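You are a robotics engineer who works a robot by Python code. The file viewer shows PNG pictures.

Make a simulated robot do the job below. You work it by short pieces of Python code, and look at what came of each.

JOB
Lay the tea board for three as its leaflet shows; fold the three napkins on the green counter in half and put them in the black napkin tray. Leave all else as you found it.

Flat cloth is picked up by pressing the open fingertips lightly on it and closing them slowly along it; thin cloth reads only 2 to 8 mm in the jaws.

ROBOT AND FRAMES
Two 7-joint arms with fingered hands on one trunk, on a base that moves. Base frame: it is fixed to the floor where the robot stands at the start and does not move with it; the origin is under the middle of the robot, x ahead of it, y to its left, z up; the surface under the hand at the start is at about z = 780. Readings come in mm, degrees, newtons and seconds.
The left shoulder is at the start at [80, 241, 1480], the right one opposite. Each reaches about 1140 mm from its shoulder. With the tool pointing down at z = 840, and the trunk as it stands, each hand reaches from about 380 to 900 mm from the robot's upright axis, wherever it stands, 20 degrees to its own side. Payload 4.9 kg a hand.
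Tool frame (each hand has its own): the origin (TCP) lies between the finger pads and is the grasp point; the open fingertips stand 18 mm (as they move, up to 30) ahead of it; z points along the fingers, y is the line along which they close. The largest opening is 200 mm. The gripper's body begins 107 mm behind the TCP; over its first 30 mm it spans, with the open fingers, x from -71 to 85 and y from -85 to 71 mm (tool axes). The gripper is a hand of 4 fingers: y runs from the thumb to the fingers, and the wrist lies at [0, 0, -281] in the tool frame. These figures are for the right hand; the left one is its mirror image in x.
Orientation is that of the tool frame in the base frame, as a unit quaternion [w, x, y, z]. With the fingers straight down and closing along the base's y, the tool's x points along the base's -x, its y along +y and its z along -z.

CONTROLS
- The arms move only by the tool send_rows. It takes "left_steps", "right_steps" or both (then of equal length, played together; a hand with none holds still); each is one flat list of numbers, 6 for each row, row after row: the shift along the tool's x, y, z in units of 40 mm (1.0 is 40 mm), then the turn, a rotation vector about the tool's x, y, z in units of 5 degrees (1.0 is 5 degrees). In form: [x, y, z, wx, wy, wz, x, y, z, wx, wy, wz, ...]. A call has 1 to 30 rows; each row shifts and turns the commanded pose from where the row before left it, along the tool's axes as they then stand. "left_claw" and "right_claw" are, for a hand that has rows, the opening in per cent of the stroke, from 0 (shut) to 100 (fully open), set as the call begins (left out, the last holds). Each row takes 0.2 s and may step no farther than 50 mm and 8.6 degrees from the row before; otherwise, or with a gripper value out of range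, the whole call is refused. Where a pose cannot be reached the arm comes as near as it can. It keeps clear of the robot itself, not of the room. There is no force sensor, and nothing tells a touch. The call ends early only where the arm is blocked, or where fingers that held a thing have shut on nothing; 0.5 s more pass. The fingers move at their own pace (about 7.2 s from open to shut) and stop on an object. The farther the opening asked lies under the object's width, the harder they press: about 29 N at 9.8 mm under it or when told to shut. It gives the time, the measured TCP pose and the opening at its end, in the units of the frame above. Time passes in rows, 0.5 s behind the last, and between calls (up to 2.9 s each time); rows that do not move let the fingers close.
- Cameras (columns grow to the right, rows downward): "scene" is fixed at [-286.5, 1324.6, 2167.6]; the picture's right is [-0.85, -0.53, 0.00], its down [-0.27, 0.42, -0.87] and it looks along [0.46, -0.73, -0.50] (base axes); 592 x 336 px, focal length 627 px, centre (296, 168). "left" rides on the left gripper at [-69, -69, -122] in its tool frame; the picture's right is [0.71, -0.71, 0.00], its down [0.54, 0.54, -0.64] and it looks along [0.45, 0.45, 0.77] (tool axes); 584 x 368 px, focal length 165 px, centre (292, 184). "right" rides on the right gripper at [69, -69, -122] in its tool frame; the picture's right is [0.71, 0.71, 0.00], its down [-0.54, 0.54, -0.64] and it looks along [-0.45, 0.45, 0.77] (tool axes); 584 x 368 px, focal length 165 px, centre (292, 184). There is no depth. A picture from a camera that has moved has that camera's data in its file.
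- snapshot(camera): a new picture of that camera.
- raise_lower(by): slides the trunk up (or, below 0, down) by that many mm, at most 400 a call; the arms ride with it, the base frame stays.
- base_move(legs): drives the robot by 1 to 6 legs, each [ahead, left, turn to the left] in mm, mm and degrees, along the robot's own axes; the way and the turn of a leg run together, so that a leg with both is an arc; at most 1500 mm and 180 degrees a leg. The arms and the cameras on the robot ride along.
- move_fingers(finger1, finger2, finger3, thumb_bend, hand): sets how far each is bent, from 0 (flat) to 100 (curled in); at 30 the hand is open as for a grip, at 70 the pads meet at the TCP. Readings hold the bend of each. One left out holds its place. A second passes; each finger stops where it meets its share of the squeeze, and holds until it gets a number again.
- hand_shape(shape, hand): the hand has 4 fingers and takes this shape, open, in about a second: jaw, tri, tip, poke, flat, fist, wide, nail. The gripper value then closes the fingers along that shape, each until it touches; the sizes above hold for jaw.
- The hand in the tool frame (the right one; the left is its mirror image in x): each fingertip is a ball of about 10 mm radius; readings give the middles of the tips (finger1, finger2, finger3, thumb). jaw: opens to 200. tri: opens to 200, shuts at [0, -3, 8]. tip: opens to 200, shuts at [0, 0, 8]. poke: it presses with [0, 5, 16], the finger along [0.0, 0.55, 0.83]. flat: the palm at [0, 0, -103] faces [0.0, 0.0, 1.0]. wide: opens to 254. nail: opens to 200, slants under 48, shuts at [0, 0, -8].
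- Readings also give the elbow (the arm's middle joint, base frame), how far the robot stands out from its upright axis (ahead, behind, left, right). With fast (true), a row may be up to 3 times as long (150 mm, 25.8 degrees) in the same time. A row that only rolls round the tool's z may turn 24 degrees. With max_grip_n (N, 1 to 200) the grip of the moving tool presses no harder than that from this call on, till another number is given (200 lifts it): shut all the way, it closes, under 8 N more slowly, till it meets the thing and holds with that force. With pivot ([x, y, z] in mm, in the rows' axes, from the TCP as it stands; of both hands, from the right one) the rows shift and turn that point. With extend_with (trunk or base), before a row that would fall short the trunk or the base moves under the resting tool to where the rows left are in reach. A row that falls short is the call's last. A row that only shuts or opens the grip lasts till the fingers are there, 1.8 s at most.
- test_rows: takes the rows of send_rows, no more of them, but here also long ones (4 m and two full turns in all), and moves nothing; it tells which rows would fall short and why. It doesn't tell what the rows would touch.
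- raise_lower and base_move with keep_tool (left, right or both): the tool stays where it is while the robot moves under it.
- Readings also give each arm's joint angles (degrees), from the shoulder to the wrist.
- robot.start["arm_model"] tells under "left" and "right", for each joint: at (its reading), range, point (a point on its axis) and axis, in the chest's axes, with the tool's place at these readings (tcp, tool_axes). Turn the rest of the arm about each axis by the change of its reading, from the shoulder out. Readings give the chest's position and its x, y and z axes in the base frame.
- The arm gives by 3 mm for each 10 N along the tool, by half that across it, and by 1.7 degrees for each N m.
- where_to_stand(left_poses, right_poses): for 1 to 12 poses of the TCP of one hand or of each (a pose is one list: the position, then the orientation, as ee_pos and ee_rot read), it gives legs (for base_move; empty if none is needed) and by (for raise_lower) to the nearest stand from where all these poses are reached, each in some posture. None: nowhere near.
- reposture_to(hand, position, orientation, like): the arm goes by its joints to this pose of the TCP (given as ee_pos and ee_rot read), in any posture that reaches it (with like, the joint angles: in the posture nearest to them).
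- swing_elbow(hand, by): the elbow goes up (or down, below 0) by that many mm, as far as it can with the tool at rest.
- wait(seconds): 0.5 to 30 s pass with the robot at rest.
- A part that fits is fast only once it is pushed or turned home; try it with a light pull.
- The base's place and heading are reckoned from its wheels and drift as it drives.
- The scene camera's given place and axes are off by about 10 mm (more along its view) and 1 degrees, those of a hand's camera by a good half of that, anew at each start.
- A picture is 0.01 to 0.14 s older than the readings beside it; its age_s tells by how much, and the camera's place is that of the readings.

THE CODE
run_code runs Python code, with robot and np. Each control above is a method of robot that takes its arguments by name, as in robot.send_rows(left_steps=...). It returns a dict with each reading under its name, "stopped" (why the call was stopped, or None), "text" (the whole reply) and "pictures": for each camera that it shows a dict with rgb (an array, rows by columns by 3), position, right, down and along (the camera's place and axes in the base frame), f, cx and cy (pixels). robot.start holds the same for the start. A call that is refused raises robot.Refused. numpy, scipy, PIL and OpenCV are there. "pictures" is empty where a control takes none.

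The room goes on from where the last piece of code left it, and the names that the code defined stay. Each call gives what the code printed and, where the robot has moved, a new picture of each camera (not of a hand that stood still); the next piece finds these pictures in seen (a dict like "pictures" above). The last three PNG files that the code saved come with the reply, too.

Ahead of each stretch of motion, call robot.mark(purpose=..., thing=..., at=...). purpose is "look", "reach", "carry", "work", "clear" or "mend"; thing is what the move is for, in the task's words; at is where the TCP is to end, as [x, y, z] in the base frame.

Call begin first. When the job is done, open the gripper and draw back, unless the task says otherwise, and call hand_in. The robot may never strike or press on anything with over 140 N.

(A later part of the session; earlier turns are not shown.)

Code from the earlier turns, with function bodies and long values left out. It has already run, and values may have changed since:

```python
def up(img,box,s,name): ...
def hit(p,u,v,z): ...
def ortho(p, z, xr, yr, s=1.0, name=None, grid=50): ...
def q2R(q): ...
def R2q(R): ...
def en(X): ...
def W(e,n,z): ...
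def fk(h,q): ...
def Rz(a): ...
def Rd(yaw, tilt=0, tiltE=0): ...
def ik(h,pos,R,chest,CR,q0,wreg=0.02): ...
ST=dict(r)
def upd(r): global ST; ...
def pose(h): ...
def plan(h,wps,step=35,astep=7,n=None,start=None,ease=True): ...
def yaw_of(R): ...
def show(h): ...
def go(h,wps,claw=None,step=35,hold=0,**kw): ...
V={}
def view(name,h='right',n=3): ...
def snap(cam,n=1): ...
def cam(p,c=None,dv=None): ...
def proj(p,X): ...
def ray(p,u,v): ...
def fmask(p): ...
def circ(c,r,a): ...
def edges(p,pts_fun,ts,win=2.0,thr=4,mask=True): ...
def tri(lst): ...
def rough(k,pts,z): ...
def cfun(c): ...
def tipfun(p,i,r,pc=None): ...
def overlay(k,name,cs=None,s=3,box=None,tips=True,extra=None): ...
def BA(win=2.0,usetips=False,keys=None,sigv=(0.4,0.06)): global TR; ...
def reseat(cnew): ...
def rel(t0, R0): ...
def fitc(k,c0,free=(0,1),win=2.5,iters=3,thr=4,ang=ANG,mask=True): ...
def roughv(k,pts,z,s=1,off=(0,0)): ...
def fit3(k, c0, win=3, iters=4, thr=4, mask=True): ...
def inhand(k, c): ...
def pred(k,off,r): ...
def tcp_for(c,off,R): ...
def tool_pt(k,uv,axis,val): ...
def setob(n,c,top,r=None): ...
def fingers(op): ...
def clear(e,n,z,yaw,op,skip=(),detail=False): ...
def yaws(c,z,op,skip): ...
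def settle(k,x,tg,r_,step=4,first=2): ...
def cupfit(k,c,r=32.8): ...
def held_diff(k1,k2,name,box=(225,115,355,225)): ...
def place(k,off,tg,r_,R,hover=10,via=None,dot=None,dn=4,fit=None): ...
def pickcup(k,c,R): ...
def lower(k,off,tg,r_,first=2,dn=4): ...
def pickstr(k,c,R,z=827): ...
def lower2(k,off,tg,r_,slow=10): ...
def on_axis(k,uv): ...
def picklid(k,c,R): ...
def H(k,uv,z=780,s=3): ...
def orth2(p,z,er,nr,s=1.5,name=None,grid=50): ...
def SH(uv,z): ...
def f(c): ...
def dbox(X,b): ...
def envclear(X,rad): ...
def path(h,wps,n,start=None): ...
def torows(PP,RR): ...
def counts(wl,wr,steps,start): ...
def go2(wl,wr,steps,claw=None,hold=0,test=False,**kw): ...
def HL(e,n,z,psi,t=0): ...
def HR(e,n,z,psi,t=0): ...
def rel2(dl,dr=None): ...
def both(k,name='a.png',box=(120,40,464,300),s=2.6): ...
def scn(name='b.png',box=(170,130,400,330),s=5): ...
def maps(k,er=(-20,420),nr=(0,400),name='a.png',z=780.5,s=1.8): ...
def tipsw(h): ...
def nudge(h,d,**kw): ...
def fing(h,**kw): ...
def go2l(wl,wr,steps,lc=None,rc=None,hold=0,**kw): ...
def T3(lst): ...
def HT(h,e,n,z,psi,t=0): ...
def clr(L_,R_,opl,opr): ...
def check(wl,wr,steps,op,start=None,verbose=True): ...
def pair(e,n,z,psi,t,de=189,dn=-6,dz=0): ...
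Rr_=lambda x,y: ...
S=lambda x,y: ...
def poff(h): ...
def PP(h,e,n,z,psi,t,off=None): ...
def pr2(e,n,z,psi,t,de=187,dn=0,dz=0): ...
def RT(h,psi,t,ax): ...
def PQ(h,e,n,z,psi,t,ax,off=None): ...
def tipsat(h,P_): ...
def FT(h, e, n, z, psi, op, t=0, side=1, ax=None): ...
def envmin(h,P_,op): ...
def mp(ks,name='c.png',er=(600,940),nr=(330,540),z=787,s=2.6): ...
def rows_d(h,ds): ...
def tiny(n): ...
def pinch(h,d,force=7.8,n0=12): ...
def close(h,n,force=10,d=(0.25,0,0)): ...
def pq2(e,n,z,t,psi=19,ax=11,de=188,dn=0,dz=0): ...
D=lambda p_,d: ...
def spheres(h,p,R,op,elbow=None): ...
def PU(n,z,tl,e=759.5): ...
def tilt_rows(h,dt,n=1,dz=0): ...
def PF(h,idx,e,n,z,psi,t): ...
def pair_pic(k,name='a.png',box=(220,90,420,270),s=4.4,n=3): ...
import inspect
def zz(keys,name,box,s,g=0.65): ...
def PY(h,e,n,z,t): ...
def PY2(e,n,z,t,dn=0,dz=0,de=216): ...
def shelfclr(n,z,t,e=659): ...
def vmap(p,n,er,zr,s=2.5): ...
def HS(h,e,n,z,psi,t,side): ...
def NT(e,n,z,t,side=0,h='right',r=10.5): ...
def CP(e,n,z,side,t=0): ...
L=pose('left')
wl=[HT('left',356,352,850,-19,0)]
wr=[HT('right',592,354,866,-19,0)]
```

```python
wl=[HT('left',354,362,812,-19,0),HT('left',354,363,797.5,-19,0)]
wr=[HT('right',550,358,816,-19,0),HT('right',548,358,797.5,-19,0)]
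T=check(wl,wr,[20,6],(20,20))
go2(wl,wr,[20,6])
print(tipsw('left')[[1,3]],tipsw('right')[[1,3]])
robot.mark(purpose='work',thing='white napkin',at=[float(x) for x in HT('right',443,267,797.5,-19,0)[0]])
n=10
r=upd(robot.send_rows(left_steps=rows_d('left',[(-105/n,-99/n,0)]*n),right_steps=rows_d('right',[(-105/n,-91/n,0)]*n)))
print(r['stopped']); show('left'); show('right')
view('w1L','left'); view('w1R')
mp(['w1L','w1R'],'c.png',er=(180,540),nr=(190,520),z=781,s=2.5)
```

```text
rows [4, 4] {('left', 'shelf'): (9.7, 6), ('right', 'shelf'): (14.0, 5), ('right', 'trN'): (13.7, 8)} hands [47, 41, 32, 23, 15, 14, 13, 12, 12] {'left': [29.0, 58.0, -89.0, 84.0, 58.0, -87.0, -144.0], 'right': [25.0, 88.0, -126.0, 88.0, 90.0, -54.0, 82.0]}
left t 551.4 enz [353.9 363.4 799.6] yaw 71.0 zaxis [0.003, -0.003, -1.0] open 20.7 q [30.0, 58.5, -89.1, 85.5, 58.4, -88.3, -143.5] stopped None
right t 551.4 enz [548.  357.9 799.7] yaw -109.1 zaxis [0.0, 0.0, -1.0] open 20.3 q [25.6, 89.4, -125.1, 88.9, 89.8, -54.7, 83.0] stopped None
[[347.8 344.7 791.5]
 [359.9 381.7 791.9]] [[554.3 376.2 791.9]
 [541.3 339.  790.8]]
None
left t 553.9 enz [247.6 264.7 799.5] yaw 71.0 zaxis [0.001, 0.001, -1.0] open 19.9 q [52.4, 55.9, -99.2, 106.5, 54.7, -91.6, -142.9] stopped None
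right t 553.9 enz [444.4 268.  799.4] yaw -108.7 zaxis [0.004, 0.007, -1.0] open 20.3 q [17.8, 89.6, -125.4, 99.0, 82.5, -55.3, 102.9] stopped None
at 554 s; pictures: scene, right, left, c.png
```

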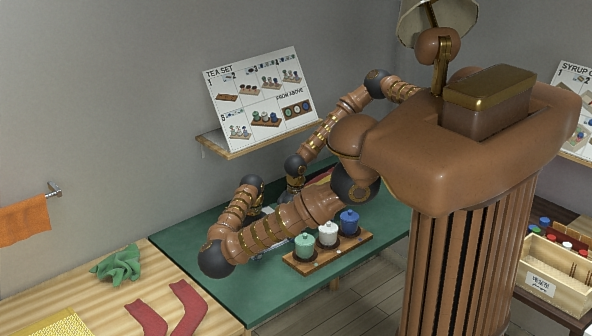

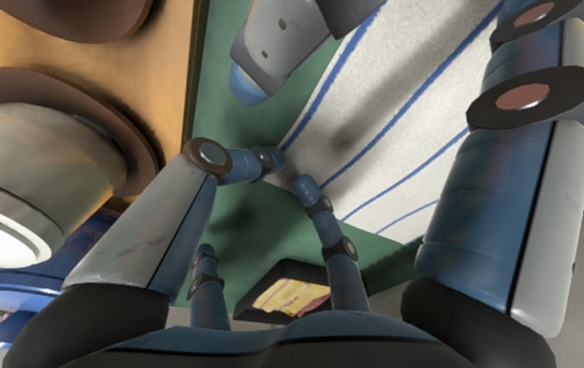

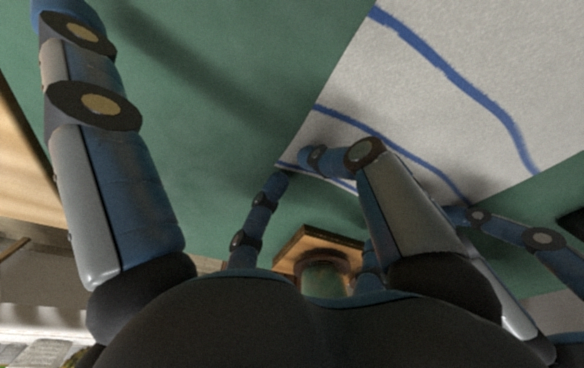

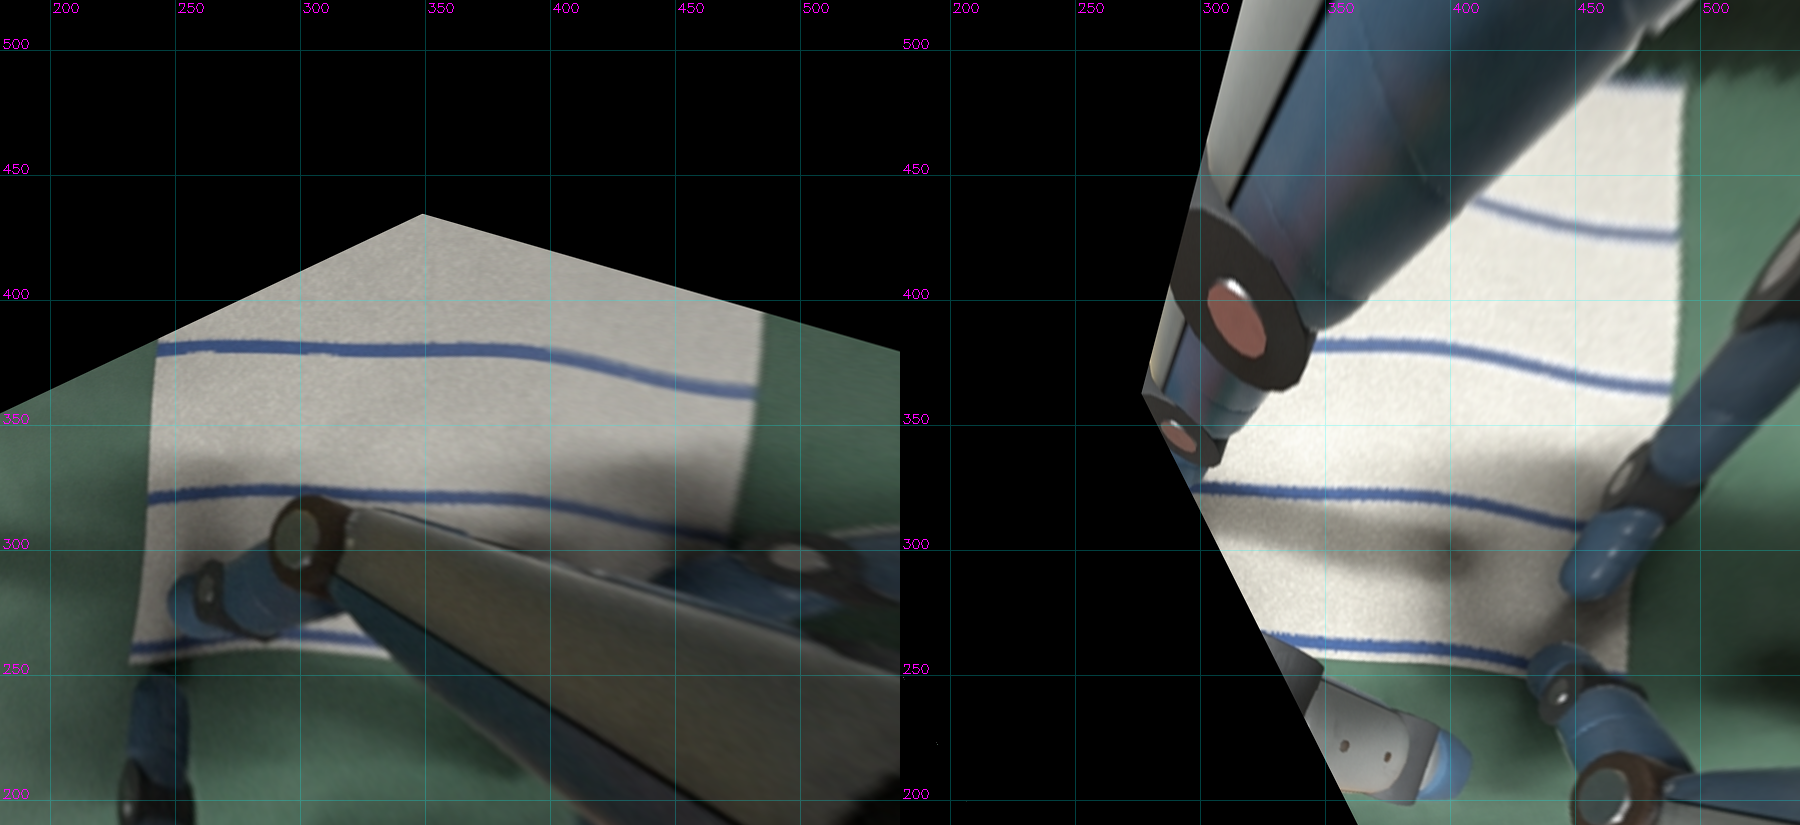

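```python
n=4
robot.mark(purpose='work',thing='white napkin',at=[float(x) for x in HT('right',410,262,797.5,-19,0)[0]])
r=upd(robot.send_rows(left_steps=rows_d('left',[(0,0,-0.8)]+[(-35/n,-13/n,0)]*n),right_steps=rows_d('right',[(0,0,-0.3)]+[(-34/n,-5/n,0)]*n)))
print(r['stopped']); show('left'); show('right')
view('w2L','left'); view('w2R')
mp(['w2L','w2R'],'c.png',er=(160,500),nr=(190,520),z=781,s=2.7)
print(en(np.array(ST['left_elbow'])),en(np.array(ST['right_elbow'])))
```

```text
None
left t 555.4 enz [215.1 252.2 799.5] yaw 70.9 zaxis [0.007, 0.001, -1.0] open 19.9 q [57.6, 56.5, -101.3, 108.8, 54.8, -90.8, -145.2] stopped None
right t 555.4 enz [411.2 261.8 799.5] yaw -108.6 zaxis [0.004, 0.001, -1.0] open 21.1 q [14.2, 88.7, -124.4, 97.0, 83.3, -56.3, 104.2] stopped None
[-100.4  -23.7 1097. ] [ 745.8  190.  1317. ]
at 555 s; pictures: scene, right, left, c.png
```

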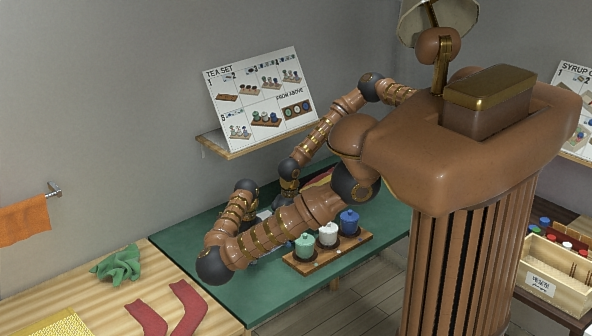

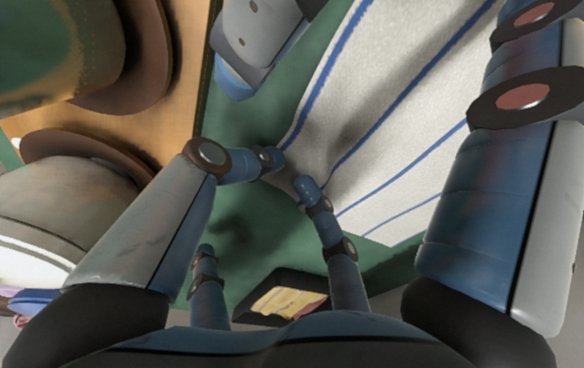

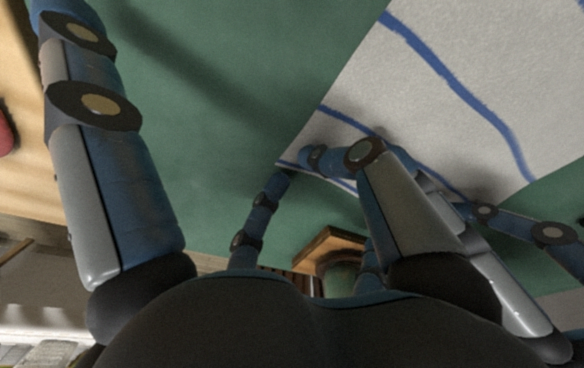

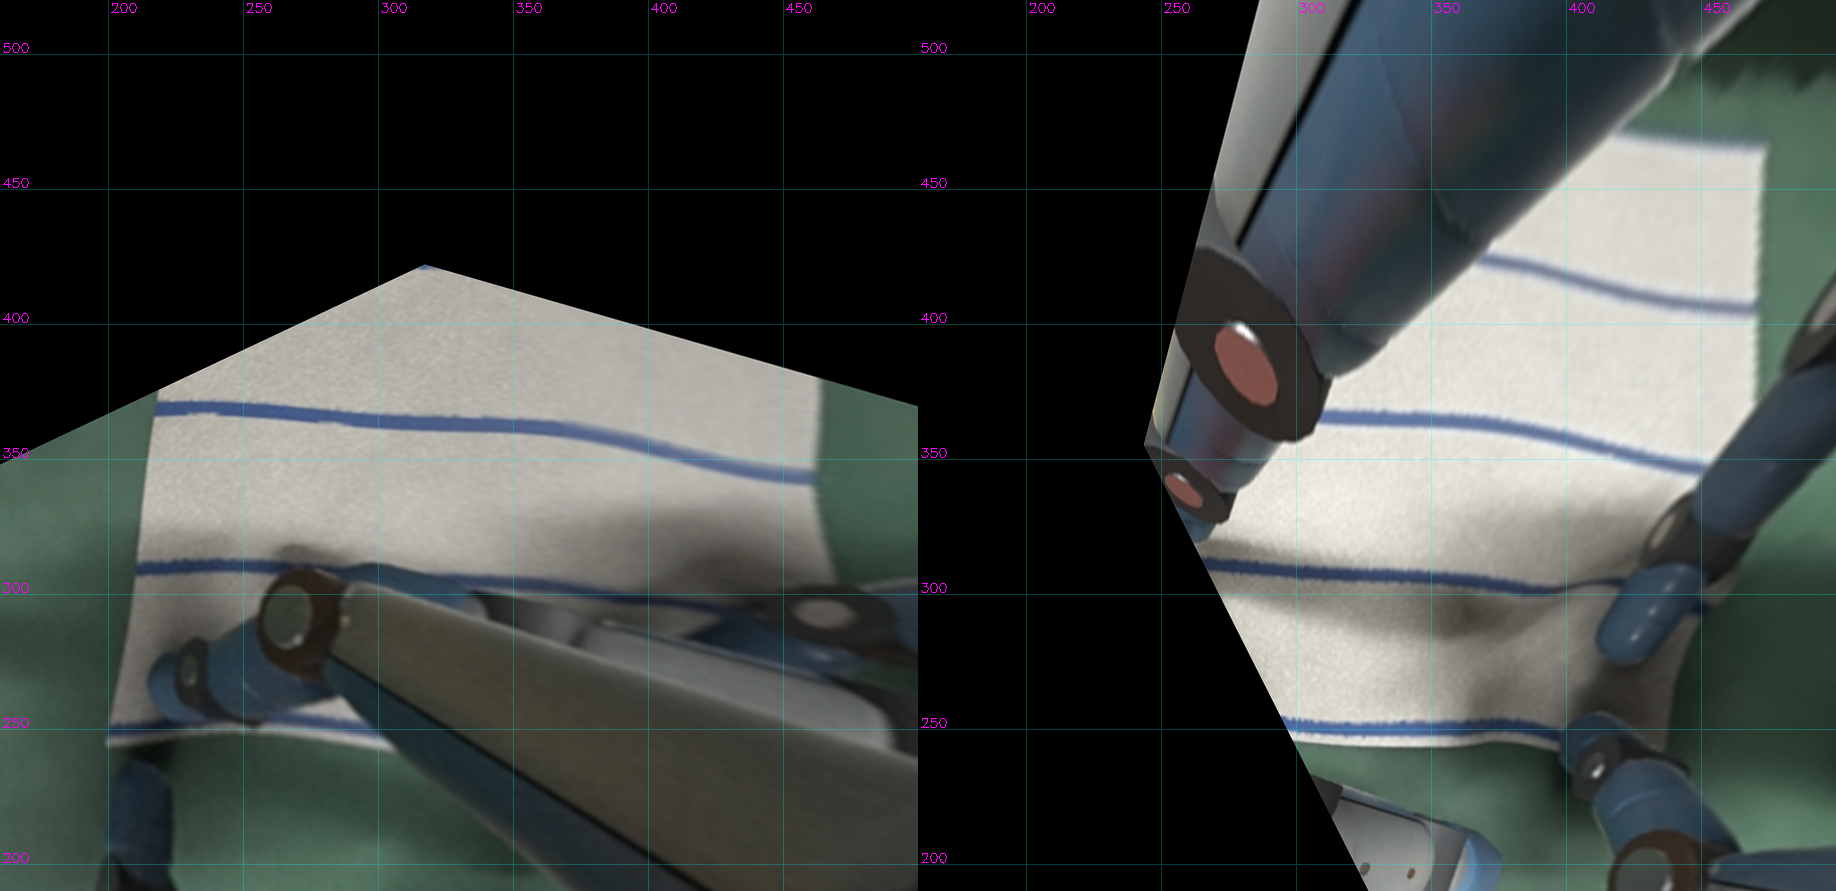

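```python
wl=[HT('left',217,258,820,-19,0),HT('left',232,330,832,-18,0),HT('left',241,364,822,-18,0)]
wr=[HT('right',414,266,820,-19,0),HT('right',432,320,832,-18,0),HT('right',440,344,822,-18,0)]
T=check(wl,wr,[12,25,15],(40,40))
T=check([HT('left',241,364,799,-18,0)],[HT('right',440,344,799,-18,0)],[12],(40,40),start={'left':wl[-1],'right':wr[-1]})
def pw(e,n,z,t,psi=-12,ax=-7,de=200,dn=0,dz=0):
    o=np.array([0,0,8.]); return PQ('left',e,n,z,psi,t,ax,o),PQ('right',e+de,n+dn,z+dz,psi,t,ax,o)
P=[pw(241,345,850,3,-18,-10,199,-20),pw(250,315,915,10,-16,-9,199,-14),pw(330,305,932,16,-13,-7,200,-3),pw(600,302,930,24),pw(662,312,918,26),pw(664,345,892,26),pw(664,385,864,26),pw(664,420,840,26),pw(664,455,826,26)]
T=check([p[0] for p in P],[p[1] for p in P],[25]*len(P),(0,0),start={'left':HT('left',241,364,799,-18,0),'right':HT('right',440,344,799,-18,0)})
```

```text
rows [2, 3, 3] {('left', 'board'): (13.7, 0), ('left', 'stack'): (21.6, 0), ('right', 'board'): (19.3, 0), ('right', 'stack'): (19.0, 0), ('left', 'shelf'): (13.5, 8)} hands [8, 9, 9, 12, 15, 18, 15, 12, 8] {'left': [42.0, 60.0, -91.0, 90.0, 60.0, -89.0, -150.0], 'right': [16.0, 89.0, -122.0, 87.0, 91.0, -58.0, 89.0]}
rows [2] {('left', 'shelf'): (13.5, 1)} hands [8, 8, 8] {'left': [41.0, 60.0, -92.0, 88.0, 60.0, -87.0, -150.0], 'right': [16.0, 87.0, -122.0, 85.0, 89.0, -57.0, 88.0]}
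rows [3, 3, 4, 11, 3, 2, 2, 2, 2] {('left', 'shelf'): (14.4, 0)} hands [8, 8, 8, 8, 8, 7, 7, 7, 7, 7, 7, 7, 7, 7, 7, 7, 6, 6, 6, 6, 6, 6, 5, 5, 5, 5, 5, 5, 5, 5, 5, 5, 5] {'left': [-9.0, 63.0, -81.0, 59.0, 39.0, -71.0, -120.0], 'right': [47.0, 99.0, -140.0, 91.0, 63.0, -26.0, 80.0]}
at 555 s; pictures: none, as the robot has not moved
```

```python
robot.mark(purpose='reach',thing='white napkin',at=[float(x) for x in HT('right',440,344,799,-18,0)[0]])
wl=[HT('left',217,258,822,-19,0),HT('left',232,330,834,-18,0),HT('left',241,364,820,-18,0)]
wr=[HT('right',414,266,822,-19,0),HT('right',432,320,834,-18,0),HT('right',440,344,820,-18,0)]
go2(wl[:1],wr[:1],[12])
go2(wl[1:],wr[1:],[25,15],claw=20.5)
print(tipsw('left'),tipsw('right'))
view('w3L','left'); view('w3R')
mp(['w3L','w3R'],'c.png',er=(180,500),nr=(220,500),z=781,s=2.9)
```

```text
left t 556.9 enz [217.  256.9 820. ] yaw 70.9 zaxis [-0.009, -0.003, -1.0] open 20.3 q [56.0, 57.9, -99.2, 109.8, 56.5, -93.4, -143.8] stopped None
right t 556.9 enz [413.9 265.7 818.8] yaw -109.1 zaxis [-0.004, 0.004, -1.0] open 20.7 q [15.3, 90.9, -123.6, 99.0, 84.5, -56.3, 104.6] stopped None
left t 558.9 enz [240.3 364.7 820.1] yaw 72.1 zaxis [0.004, 0.001, -1.0] open 41.7 q [42.8, 60.1, -90.7, 91.2, 60.0, -89.7, -149.5] stopped None
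right t 558.9 enz [439.8 343.1 819.8] yaw -108.2 zaxis [0.001, -0.004, -1.0] open 41.3 q [16.3, 89.1, -121.5, 87.4, 90.4, -58.5, 89.8] stopped None
[[100.8 409.1 832.8]
 [230.7 335.3 811.9]
 [378.9 319.7 833.5]
 [249.3 393.2 812.9]] [[301.4 388.3 832.8]
 [449.9 372.4 812.6]
 [577.8 297.4 833.1]
 [430.1 314.  812.5]]
at 559 s; pictures: scene, right, left, c.png
```

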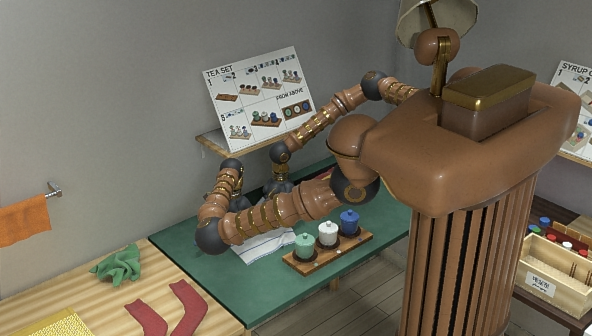

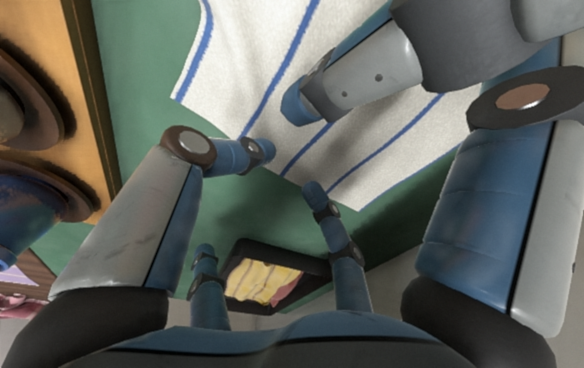

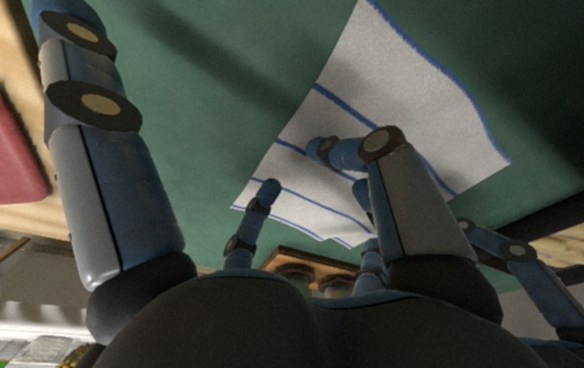

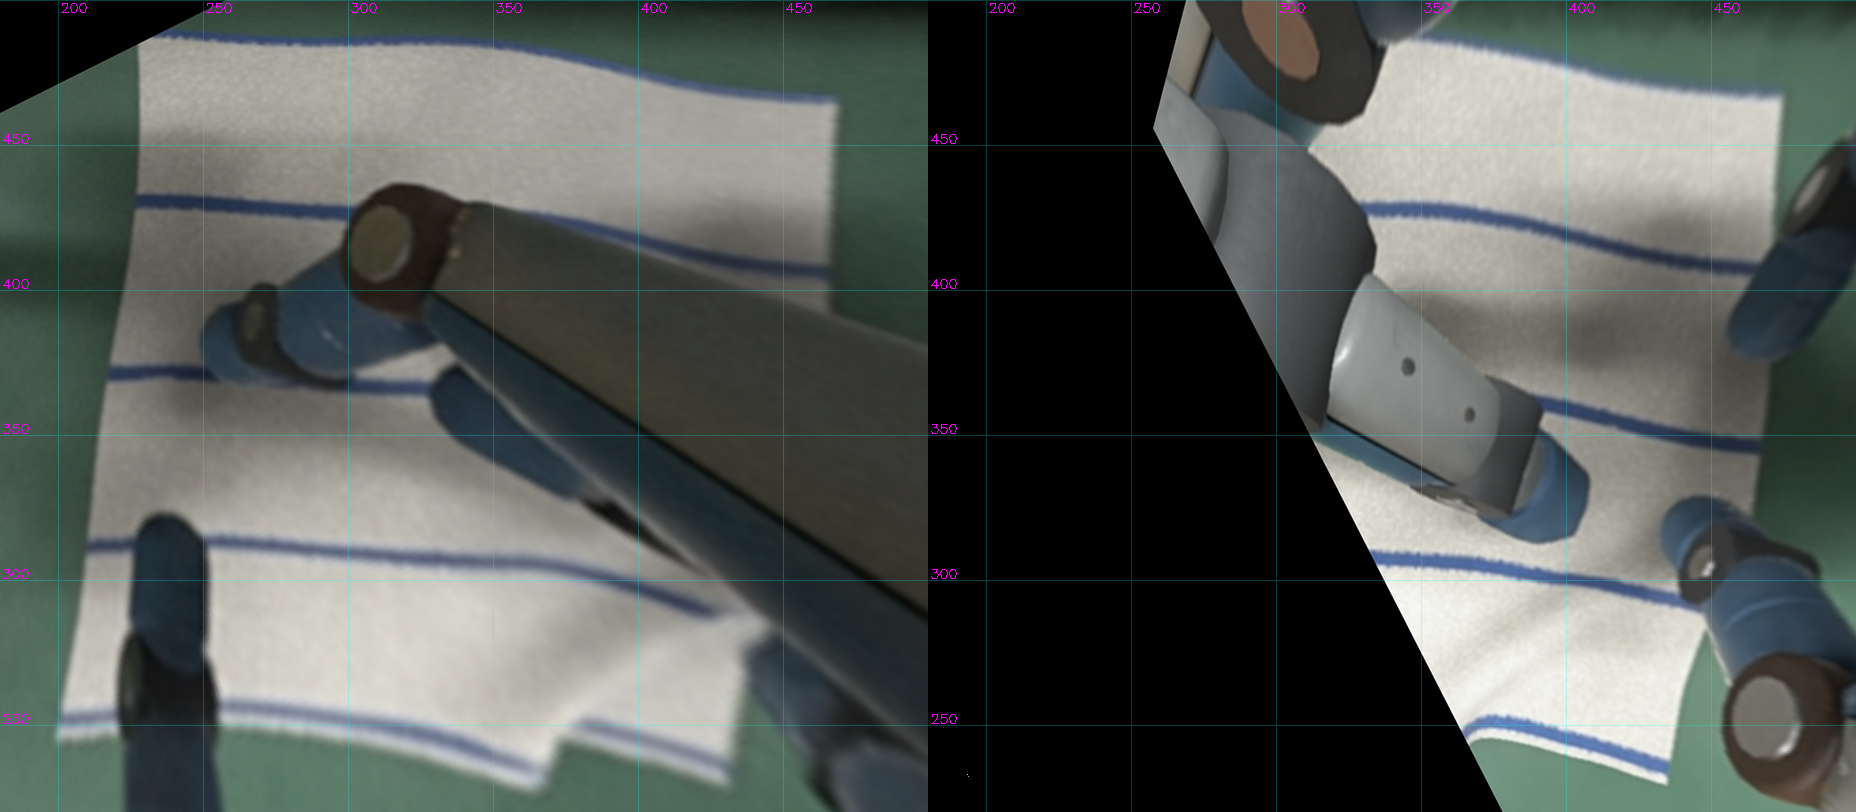

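```python
go2([HT('left',241,367,806,-18,0),HT('left',241,367,799,-18,0)],[HT('right',440,345,806,-18,0),HT('right',440,345,799,-18,0)],[8,4])
print(tipsw('left')[[1,3]],tipsw('right')[[1,3]])
robot.mark(purpose='work',thing='white napkin',at=[float(x) for x in pose('right')[0]])
n=8; ds=[(0.2*(1 if i<n//2 else -1),0,0) for i in range(n)]
r=upd(robot.send_rows(left_steps=rows_d('left',ds),right_steps=rows_d('right',ds),left_claw=0,right_claw=0,max_grip_n=9))
print(r['stopped'],ST['left_fingertips'],ST['right_fingertips'],ST['left_ee_pos'][2],ST['right_ee_pos'][2])
both('w4','a.png',box=(190,70,420,260),s=4)
mp(['w4L','w4R'],'c.png',er=(180,500),nr=(220,500),z=781,s=2.9)
```

```text
left t 560.2 enz [241.2 366.9 799.7] yaw 72.1 zaxis [0.006, -0.0, -1.0] open 42.1 q [42.2, 58.9, -91.5, 88.8, 58.9, -87.7, -150.5] stopped None
right t 560.2 enz [440.1 345.7 799.6] yaw -107.7 zaxis [-0.004, -0.001, -1.0] open 41.7 q [15.6, 87.3, -122.6, 85.3, 89.5, -56.9, 88.7] stopped None
[[231.6 337.6 791.5]
 [250.2 395.5 792.4]] [[448.8 374.5 791.9]
 [430.6 316.5 792.3]]
None [[-115.4, 0.3, 5.7], [0.9, 15.0, 2.7], [115.6, -0.2, 6.2], [0.7, -2.9, 4.3]] [[116.5, -0.2, 5.3], [-0.2, 16.0, 6.0], [-128.8, 0.0, -1.0], [-0.3, -2.9, 6.7]] 798.4 799.5
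at 567 s; pictures: scene, right, left, a.png, c.png
```

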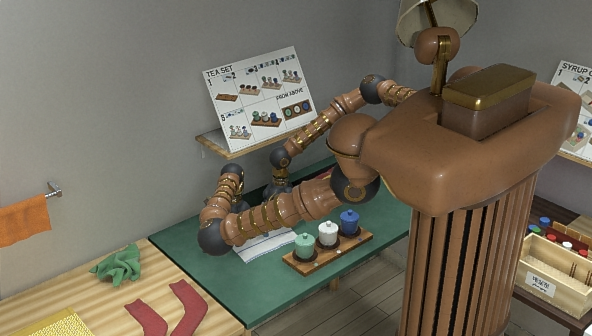

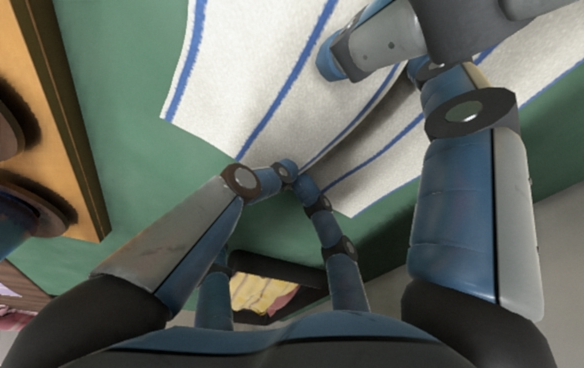

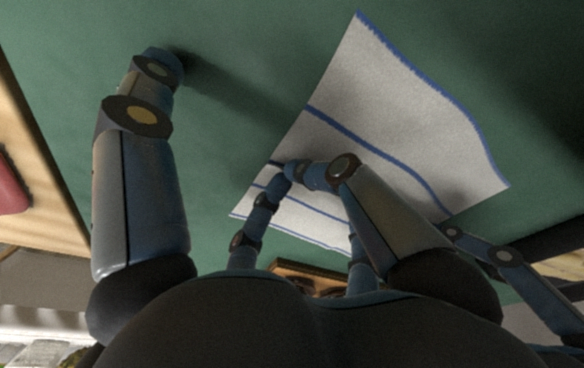

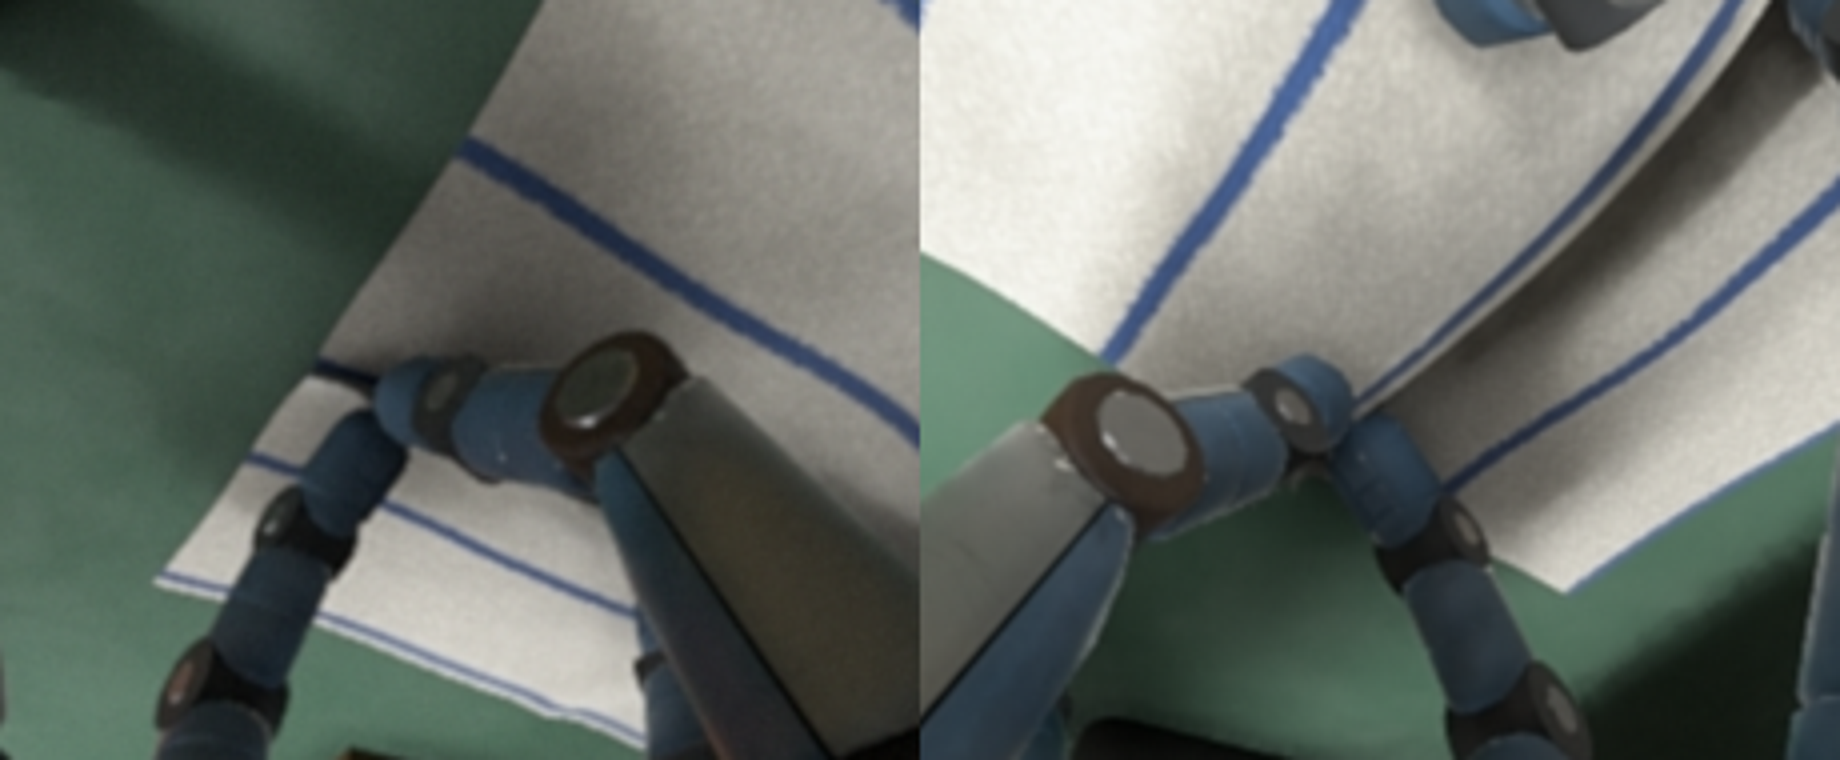

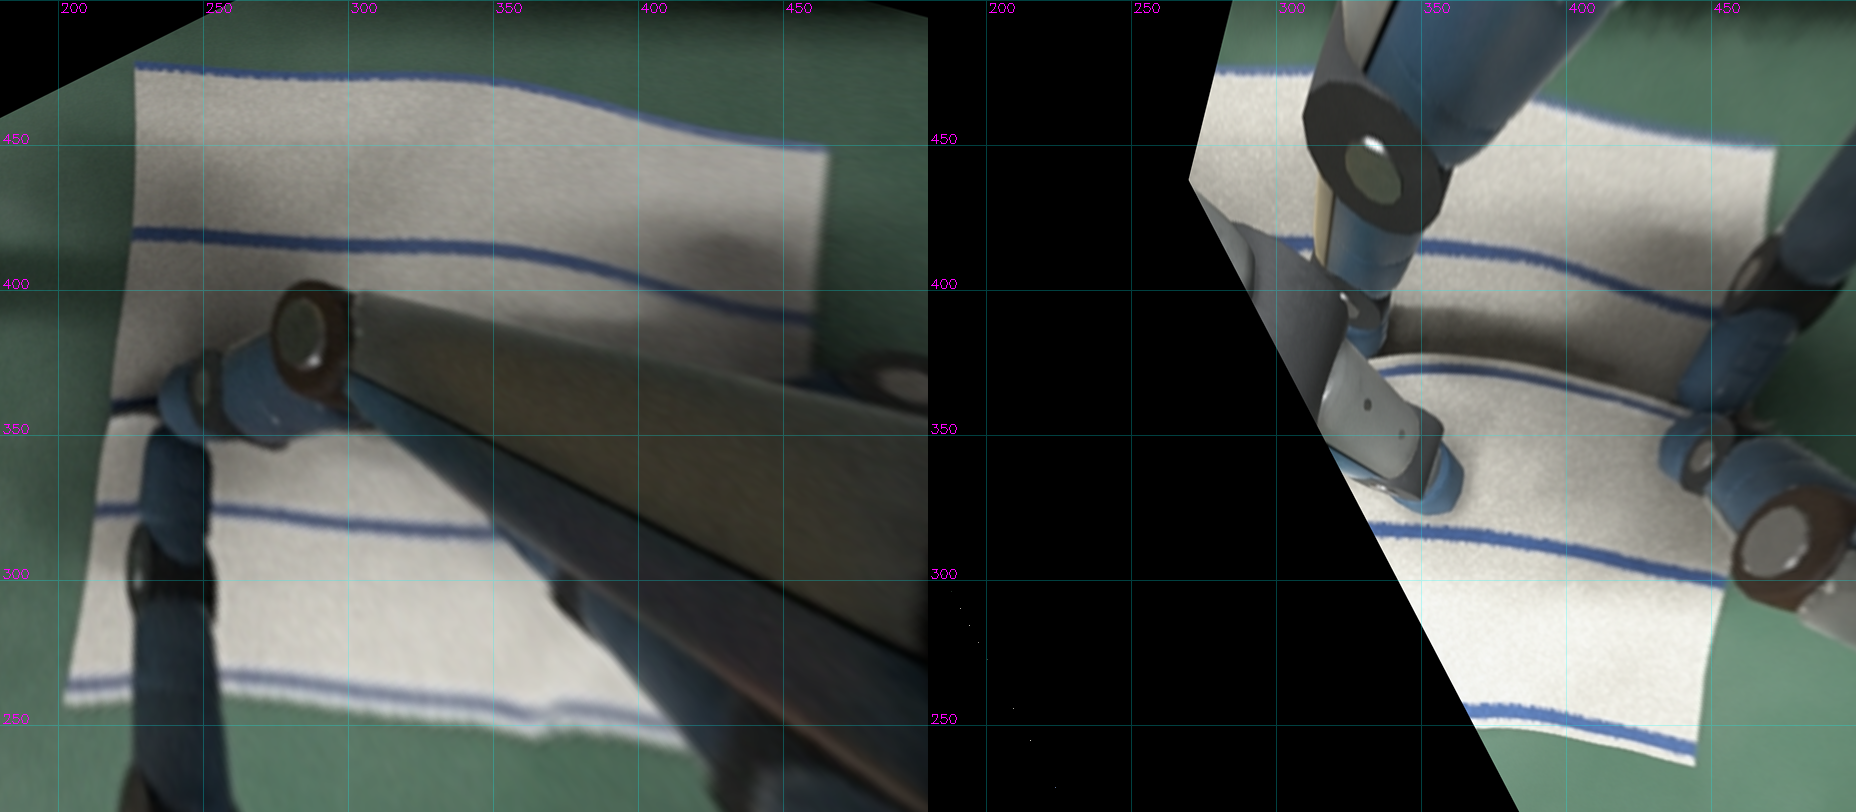

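```python
fing('left',finger1=0,finger3=0,finger2=76,thumb_bend=76); fing('right',finger1=0,finger3=0,finger2=76,thumb_bend=76)
print(ST['left_fingertips'],ST['right_fingertips'])
view('w5L','left',4); view('w5R','right',4)
zz(['w5R'],'a.png',(260,30,430,220),6,0.9)
zz(['w5L'],'b.png',(245,125,335,205),12,0.7)
```

```text
left [[0.0, 12.7, 5.5], [0.2, -1.8, 2.4]] [17.0, 70.0, 17.0, 74.0] z 799.1 None
right [[0.4, 14.2, 7.0], [0.3, -1.9, 3.7]] [16.0, 69.0, 13.0, 74.0] z 799.7 None
[[-138.6, -0.2, -9.6], [0.9, 12.6, 5.8], [138.7, -0.2, -10.3], [0.2, -1.8, 2.4]] [[131.8, 0.0, -3.9], [0.4, 14.2, 7.0], [-135.0, 0.5, -6.2], [0.3, -1.9, 3.7]]
at 576 s; pictures: scene, right, left, a.png, b.png
```

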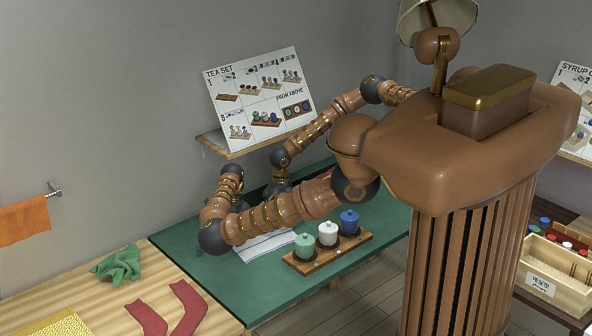

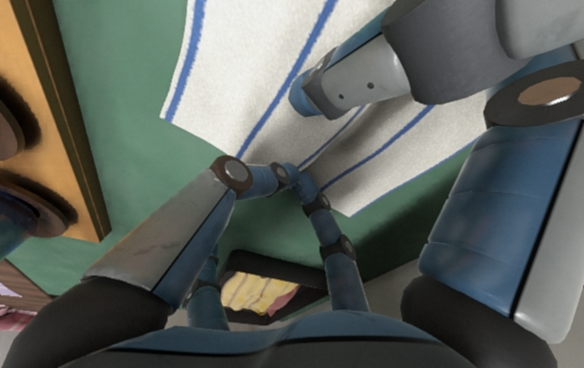

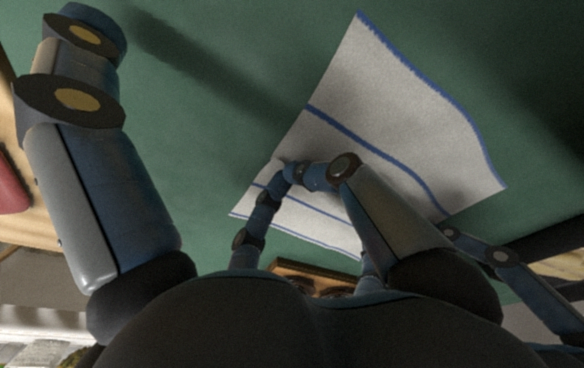

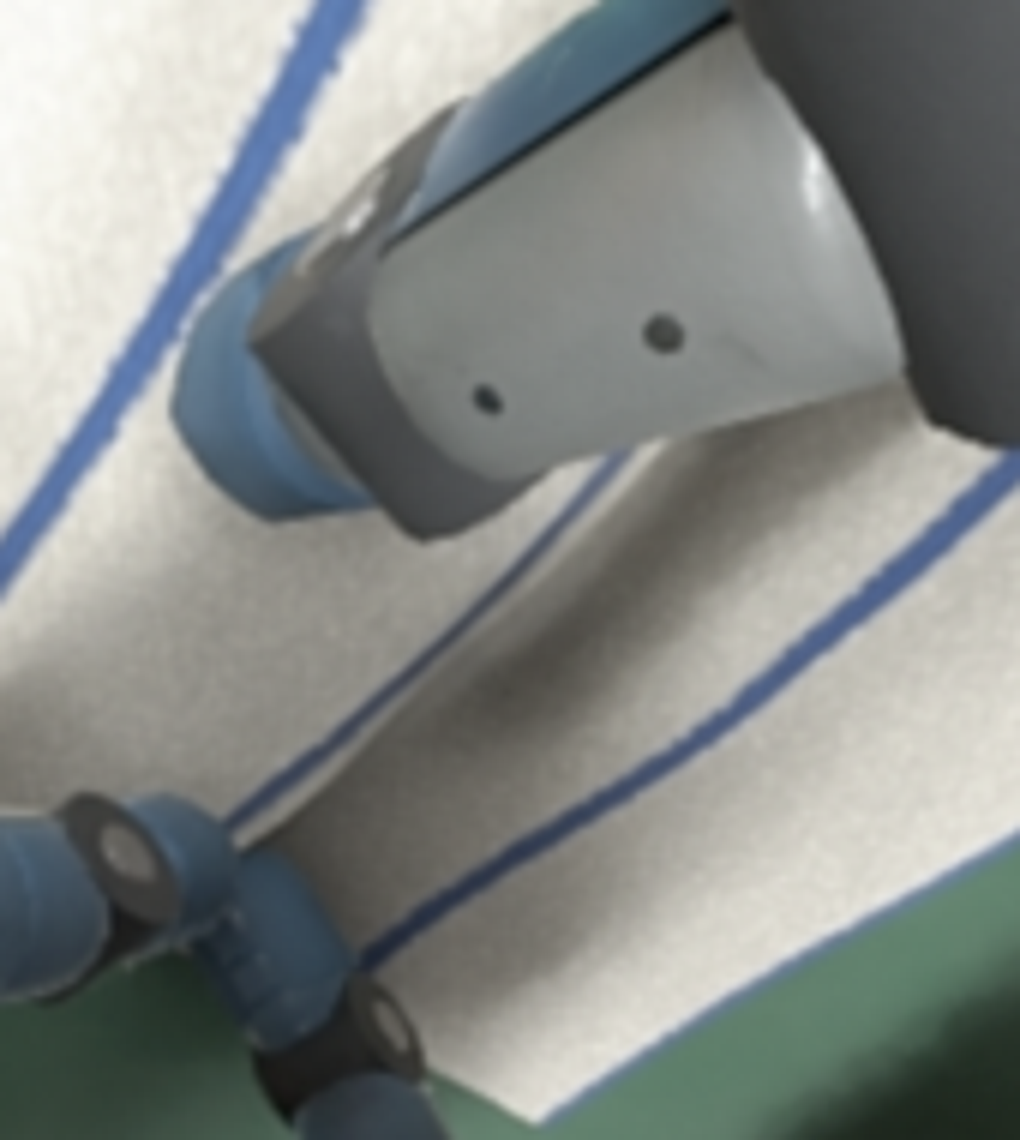

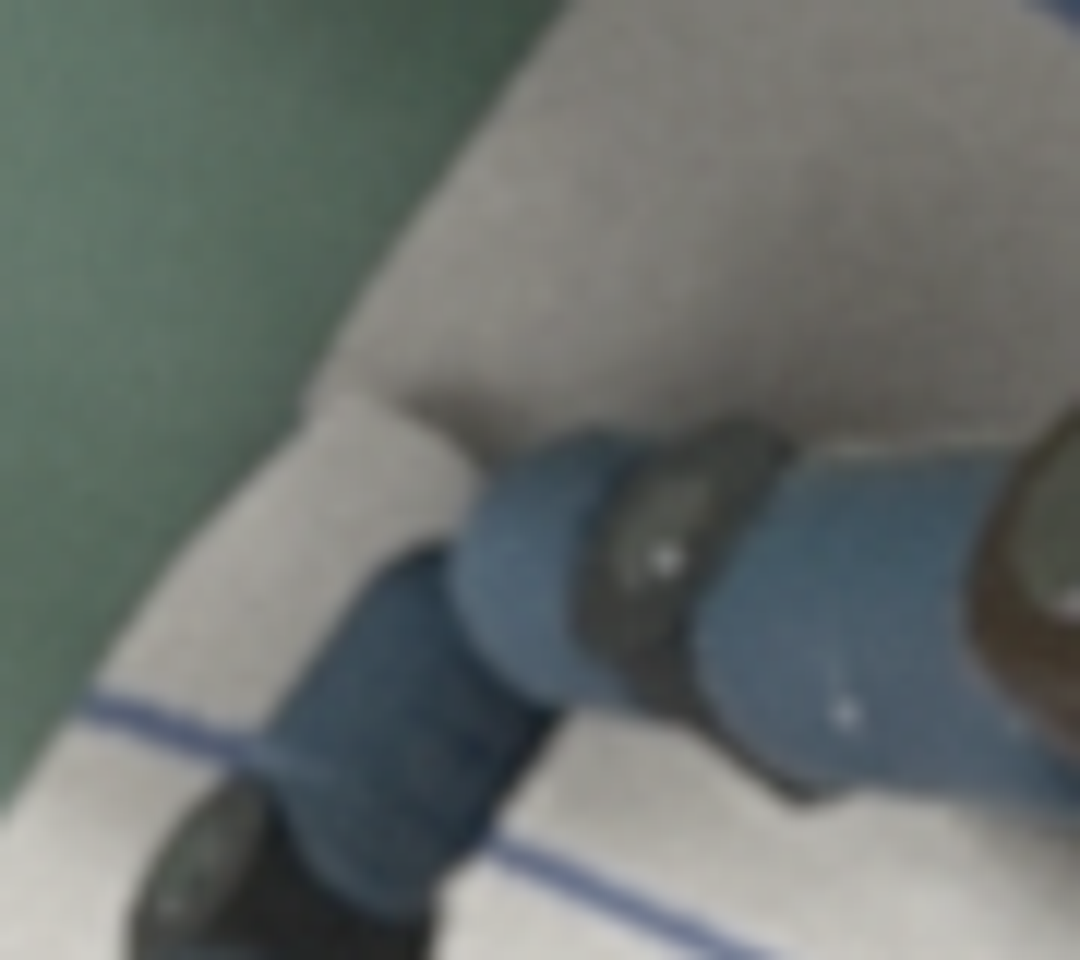

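```python
robot.mark(purpose='carry',thing='white napkin',at=[float(x) for x in pw(664,455,826,26)[1][0]])
ds=[(0,0,3),(0,-1,5),(0,-2,7),(0,-3,8),(0,-3,8)]
r=upd(robot.send_rows(left_steps=rows_d('left',ds),right_steps=rows_d('right',ds)))
print(r['stopped'],ST['left_fingertips'],ST['right_fingertips'])
both('w6','a.png',box=(150,20,500,280),s=2.6)
```

```text
None [[-138.6, -0.2, -9.6], [0.8, 13.9, 6.9], [138.7, -0.2, -10.3], [-0.5, -1.0, 3.3]] [[139.5, -0.2, -9.7], [0.4, 14.2, 7.0], [-138.9, -0.9, -10.4], [0.8, 0.2, 1.6]]
at 577 s; pictures: scene, right, left, a.png
```

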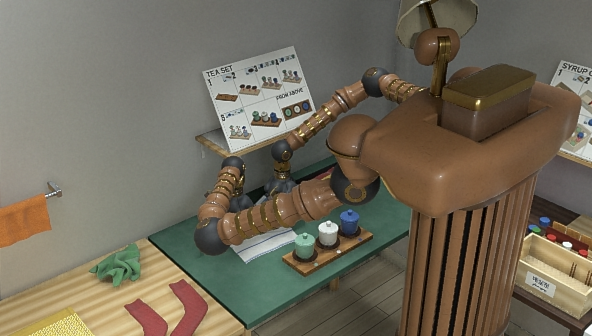

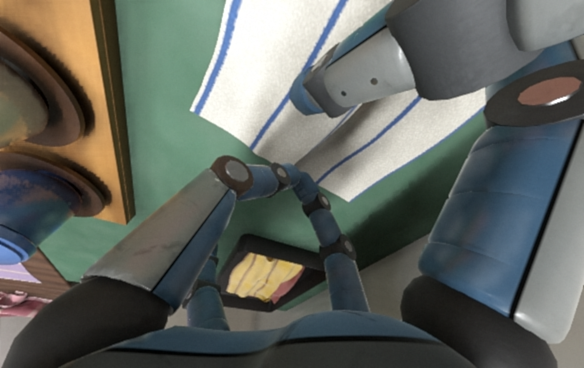

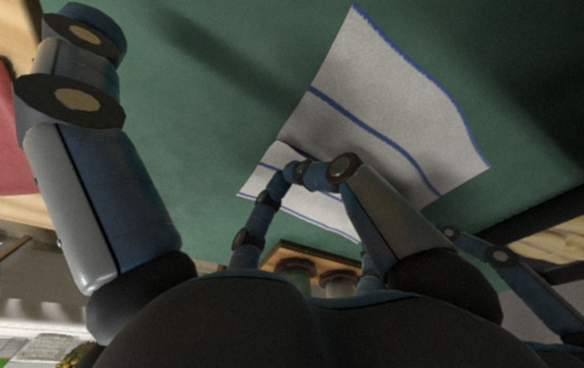

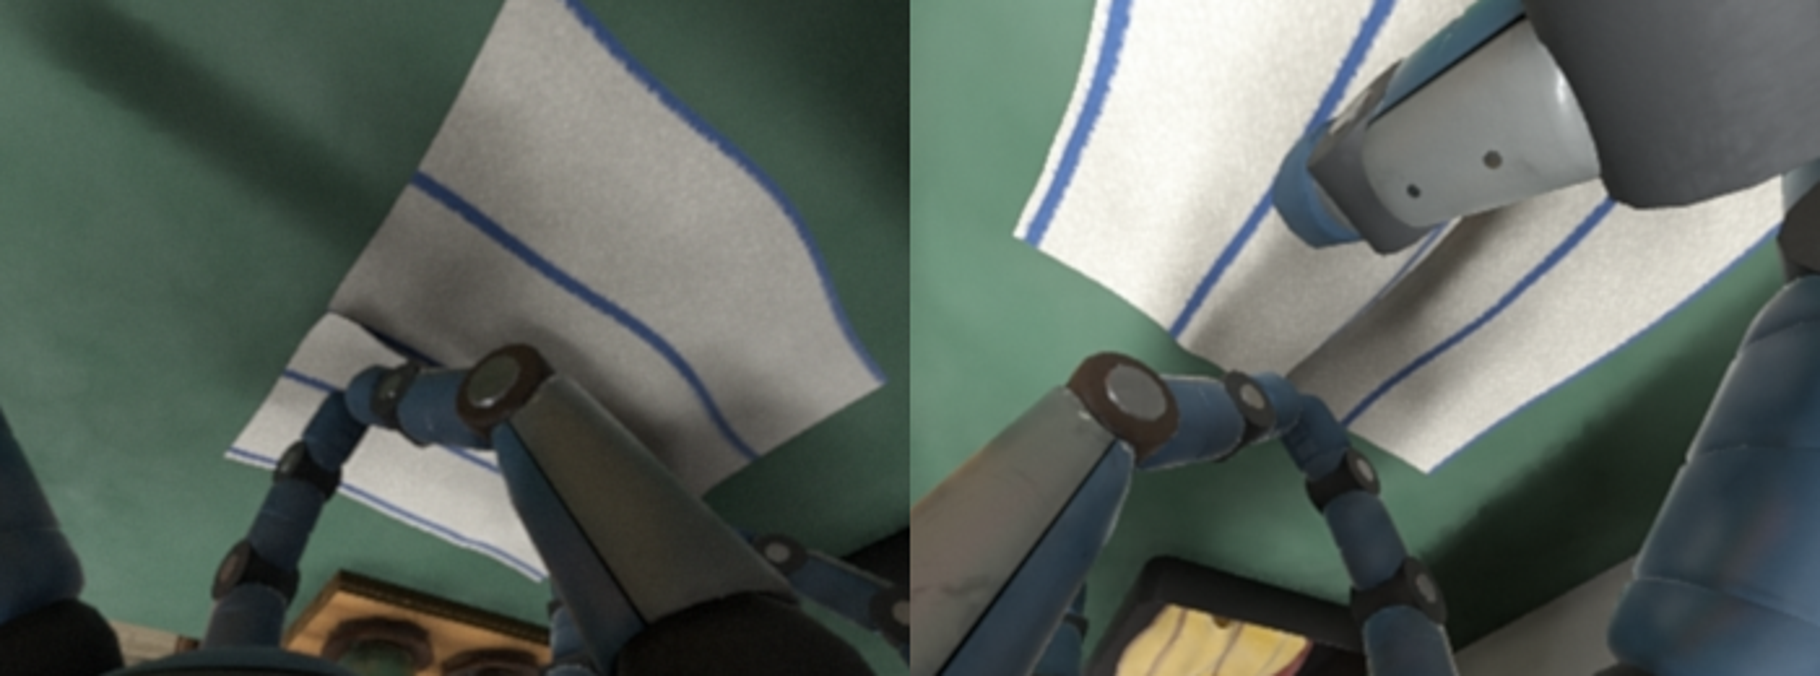

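```python
mp(['w6L','w6R'],'c.png',er=(180,500),nr=(220,500),z=781,s=2.9)
zz(['w6L'],'b.png',(245,115,335,195),12,0.7)
zz(['w6R'],'a.png',(230,70,380,200),7,0.9)
print(en(V['w6L']['position']),en(V['w6R']['position']))
```

```text
[195.9 444.  951.5] [354.2 292.8 952. ]
at 577 s; pictures: c.png, b.png, a.png
```

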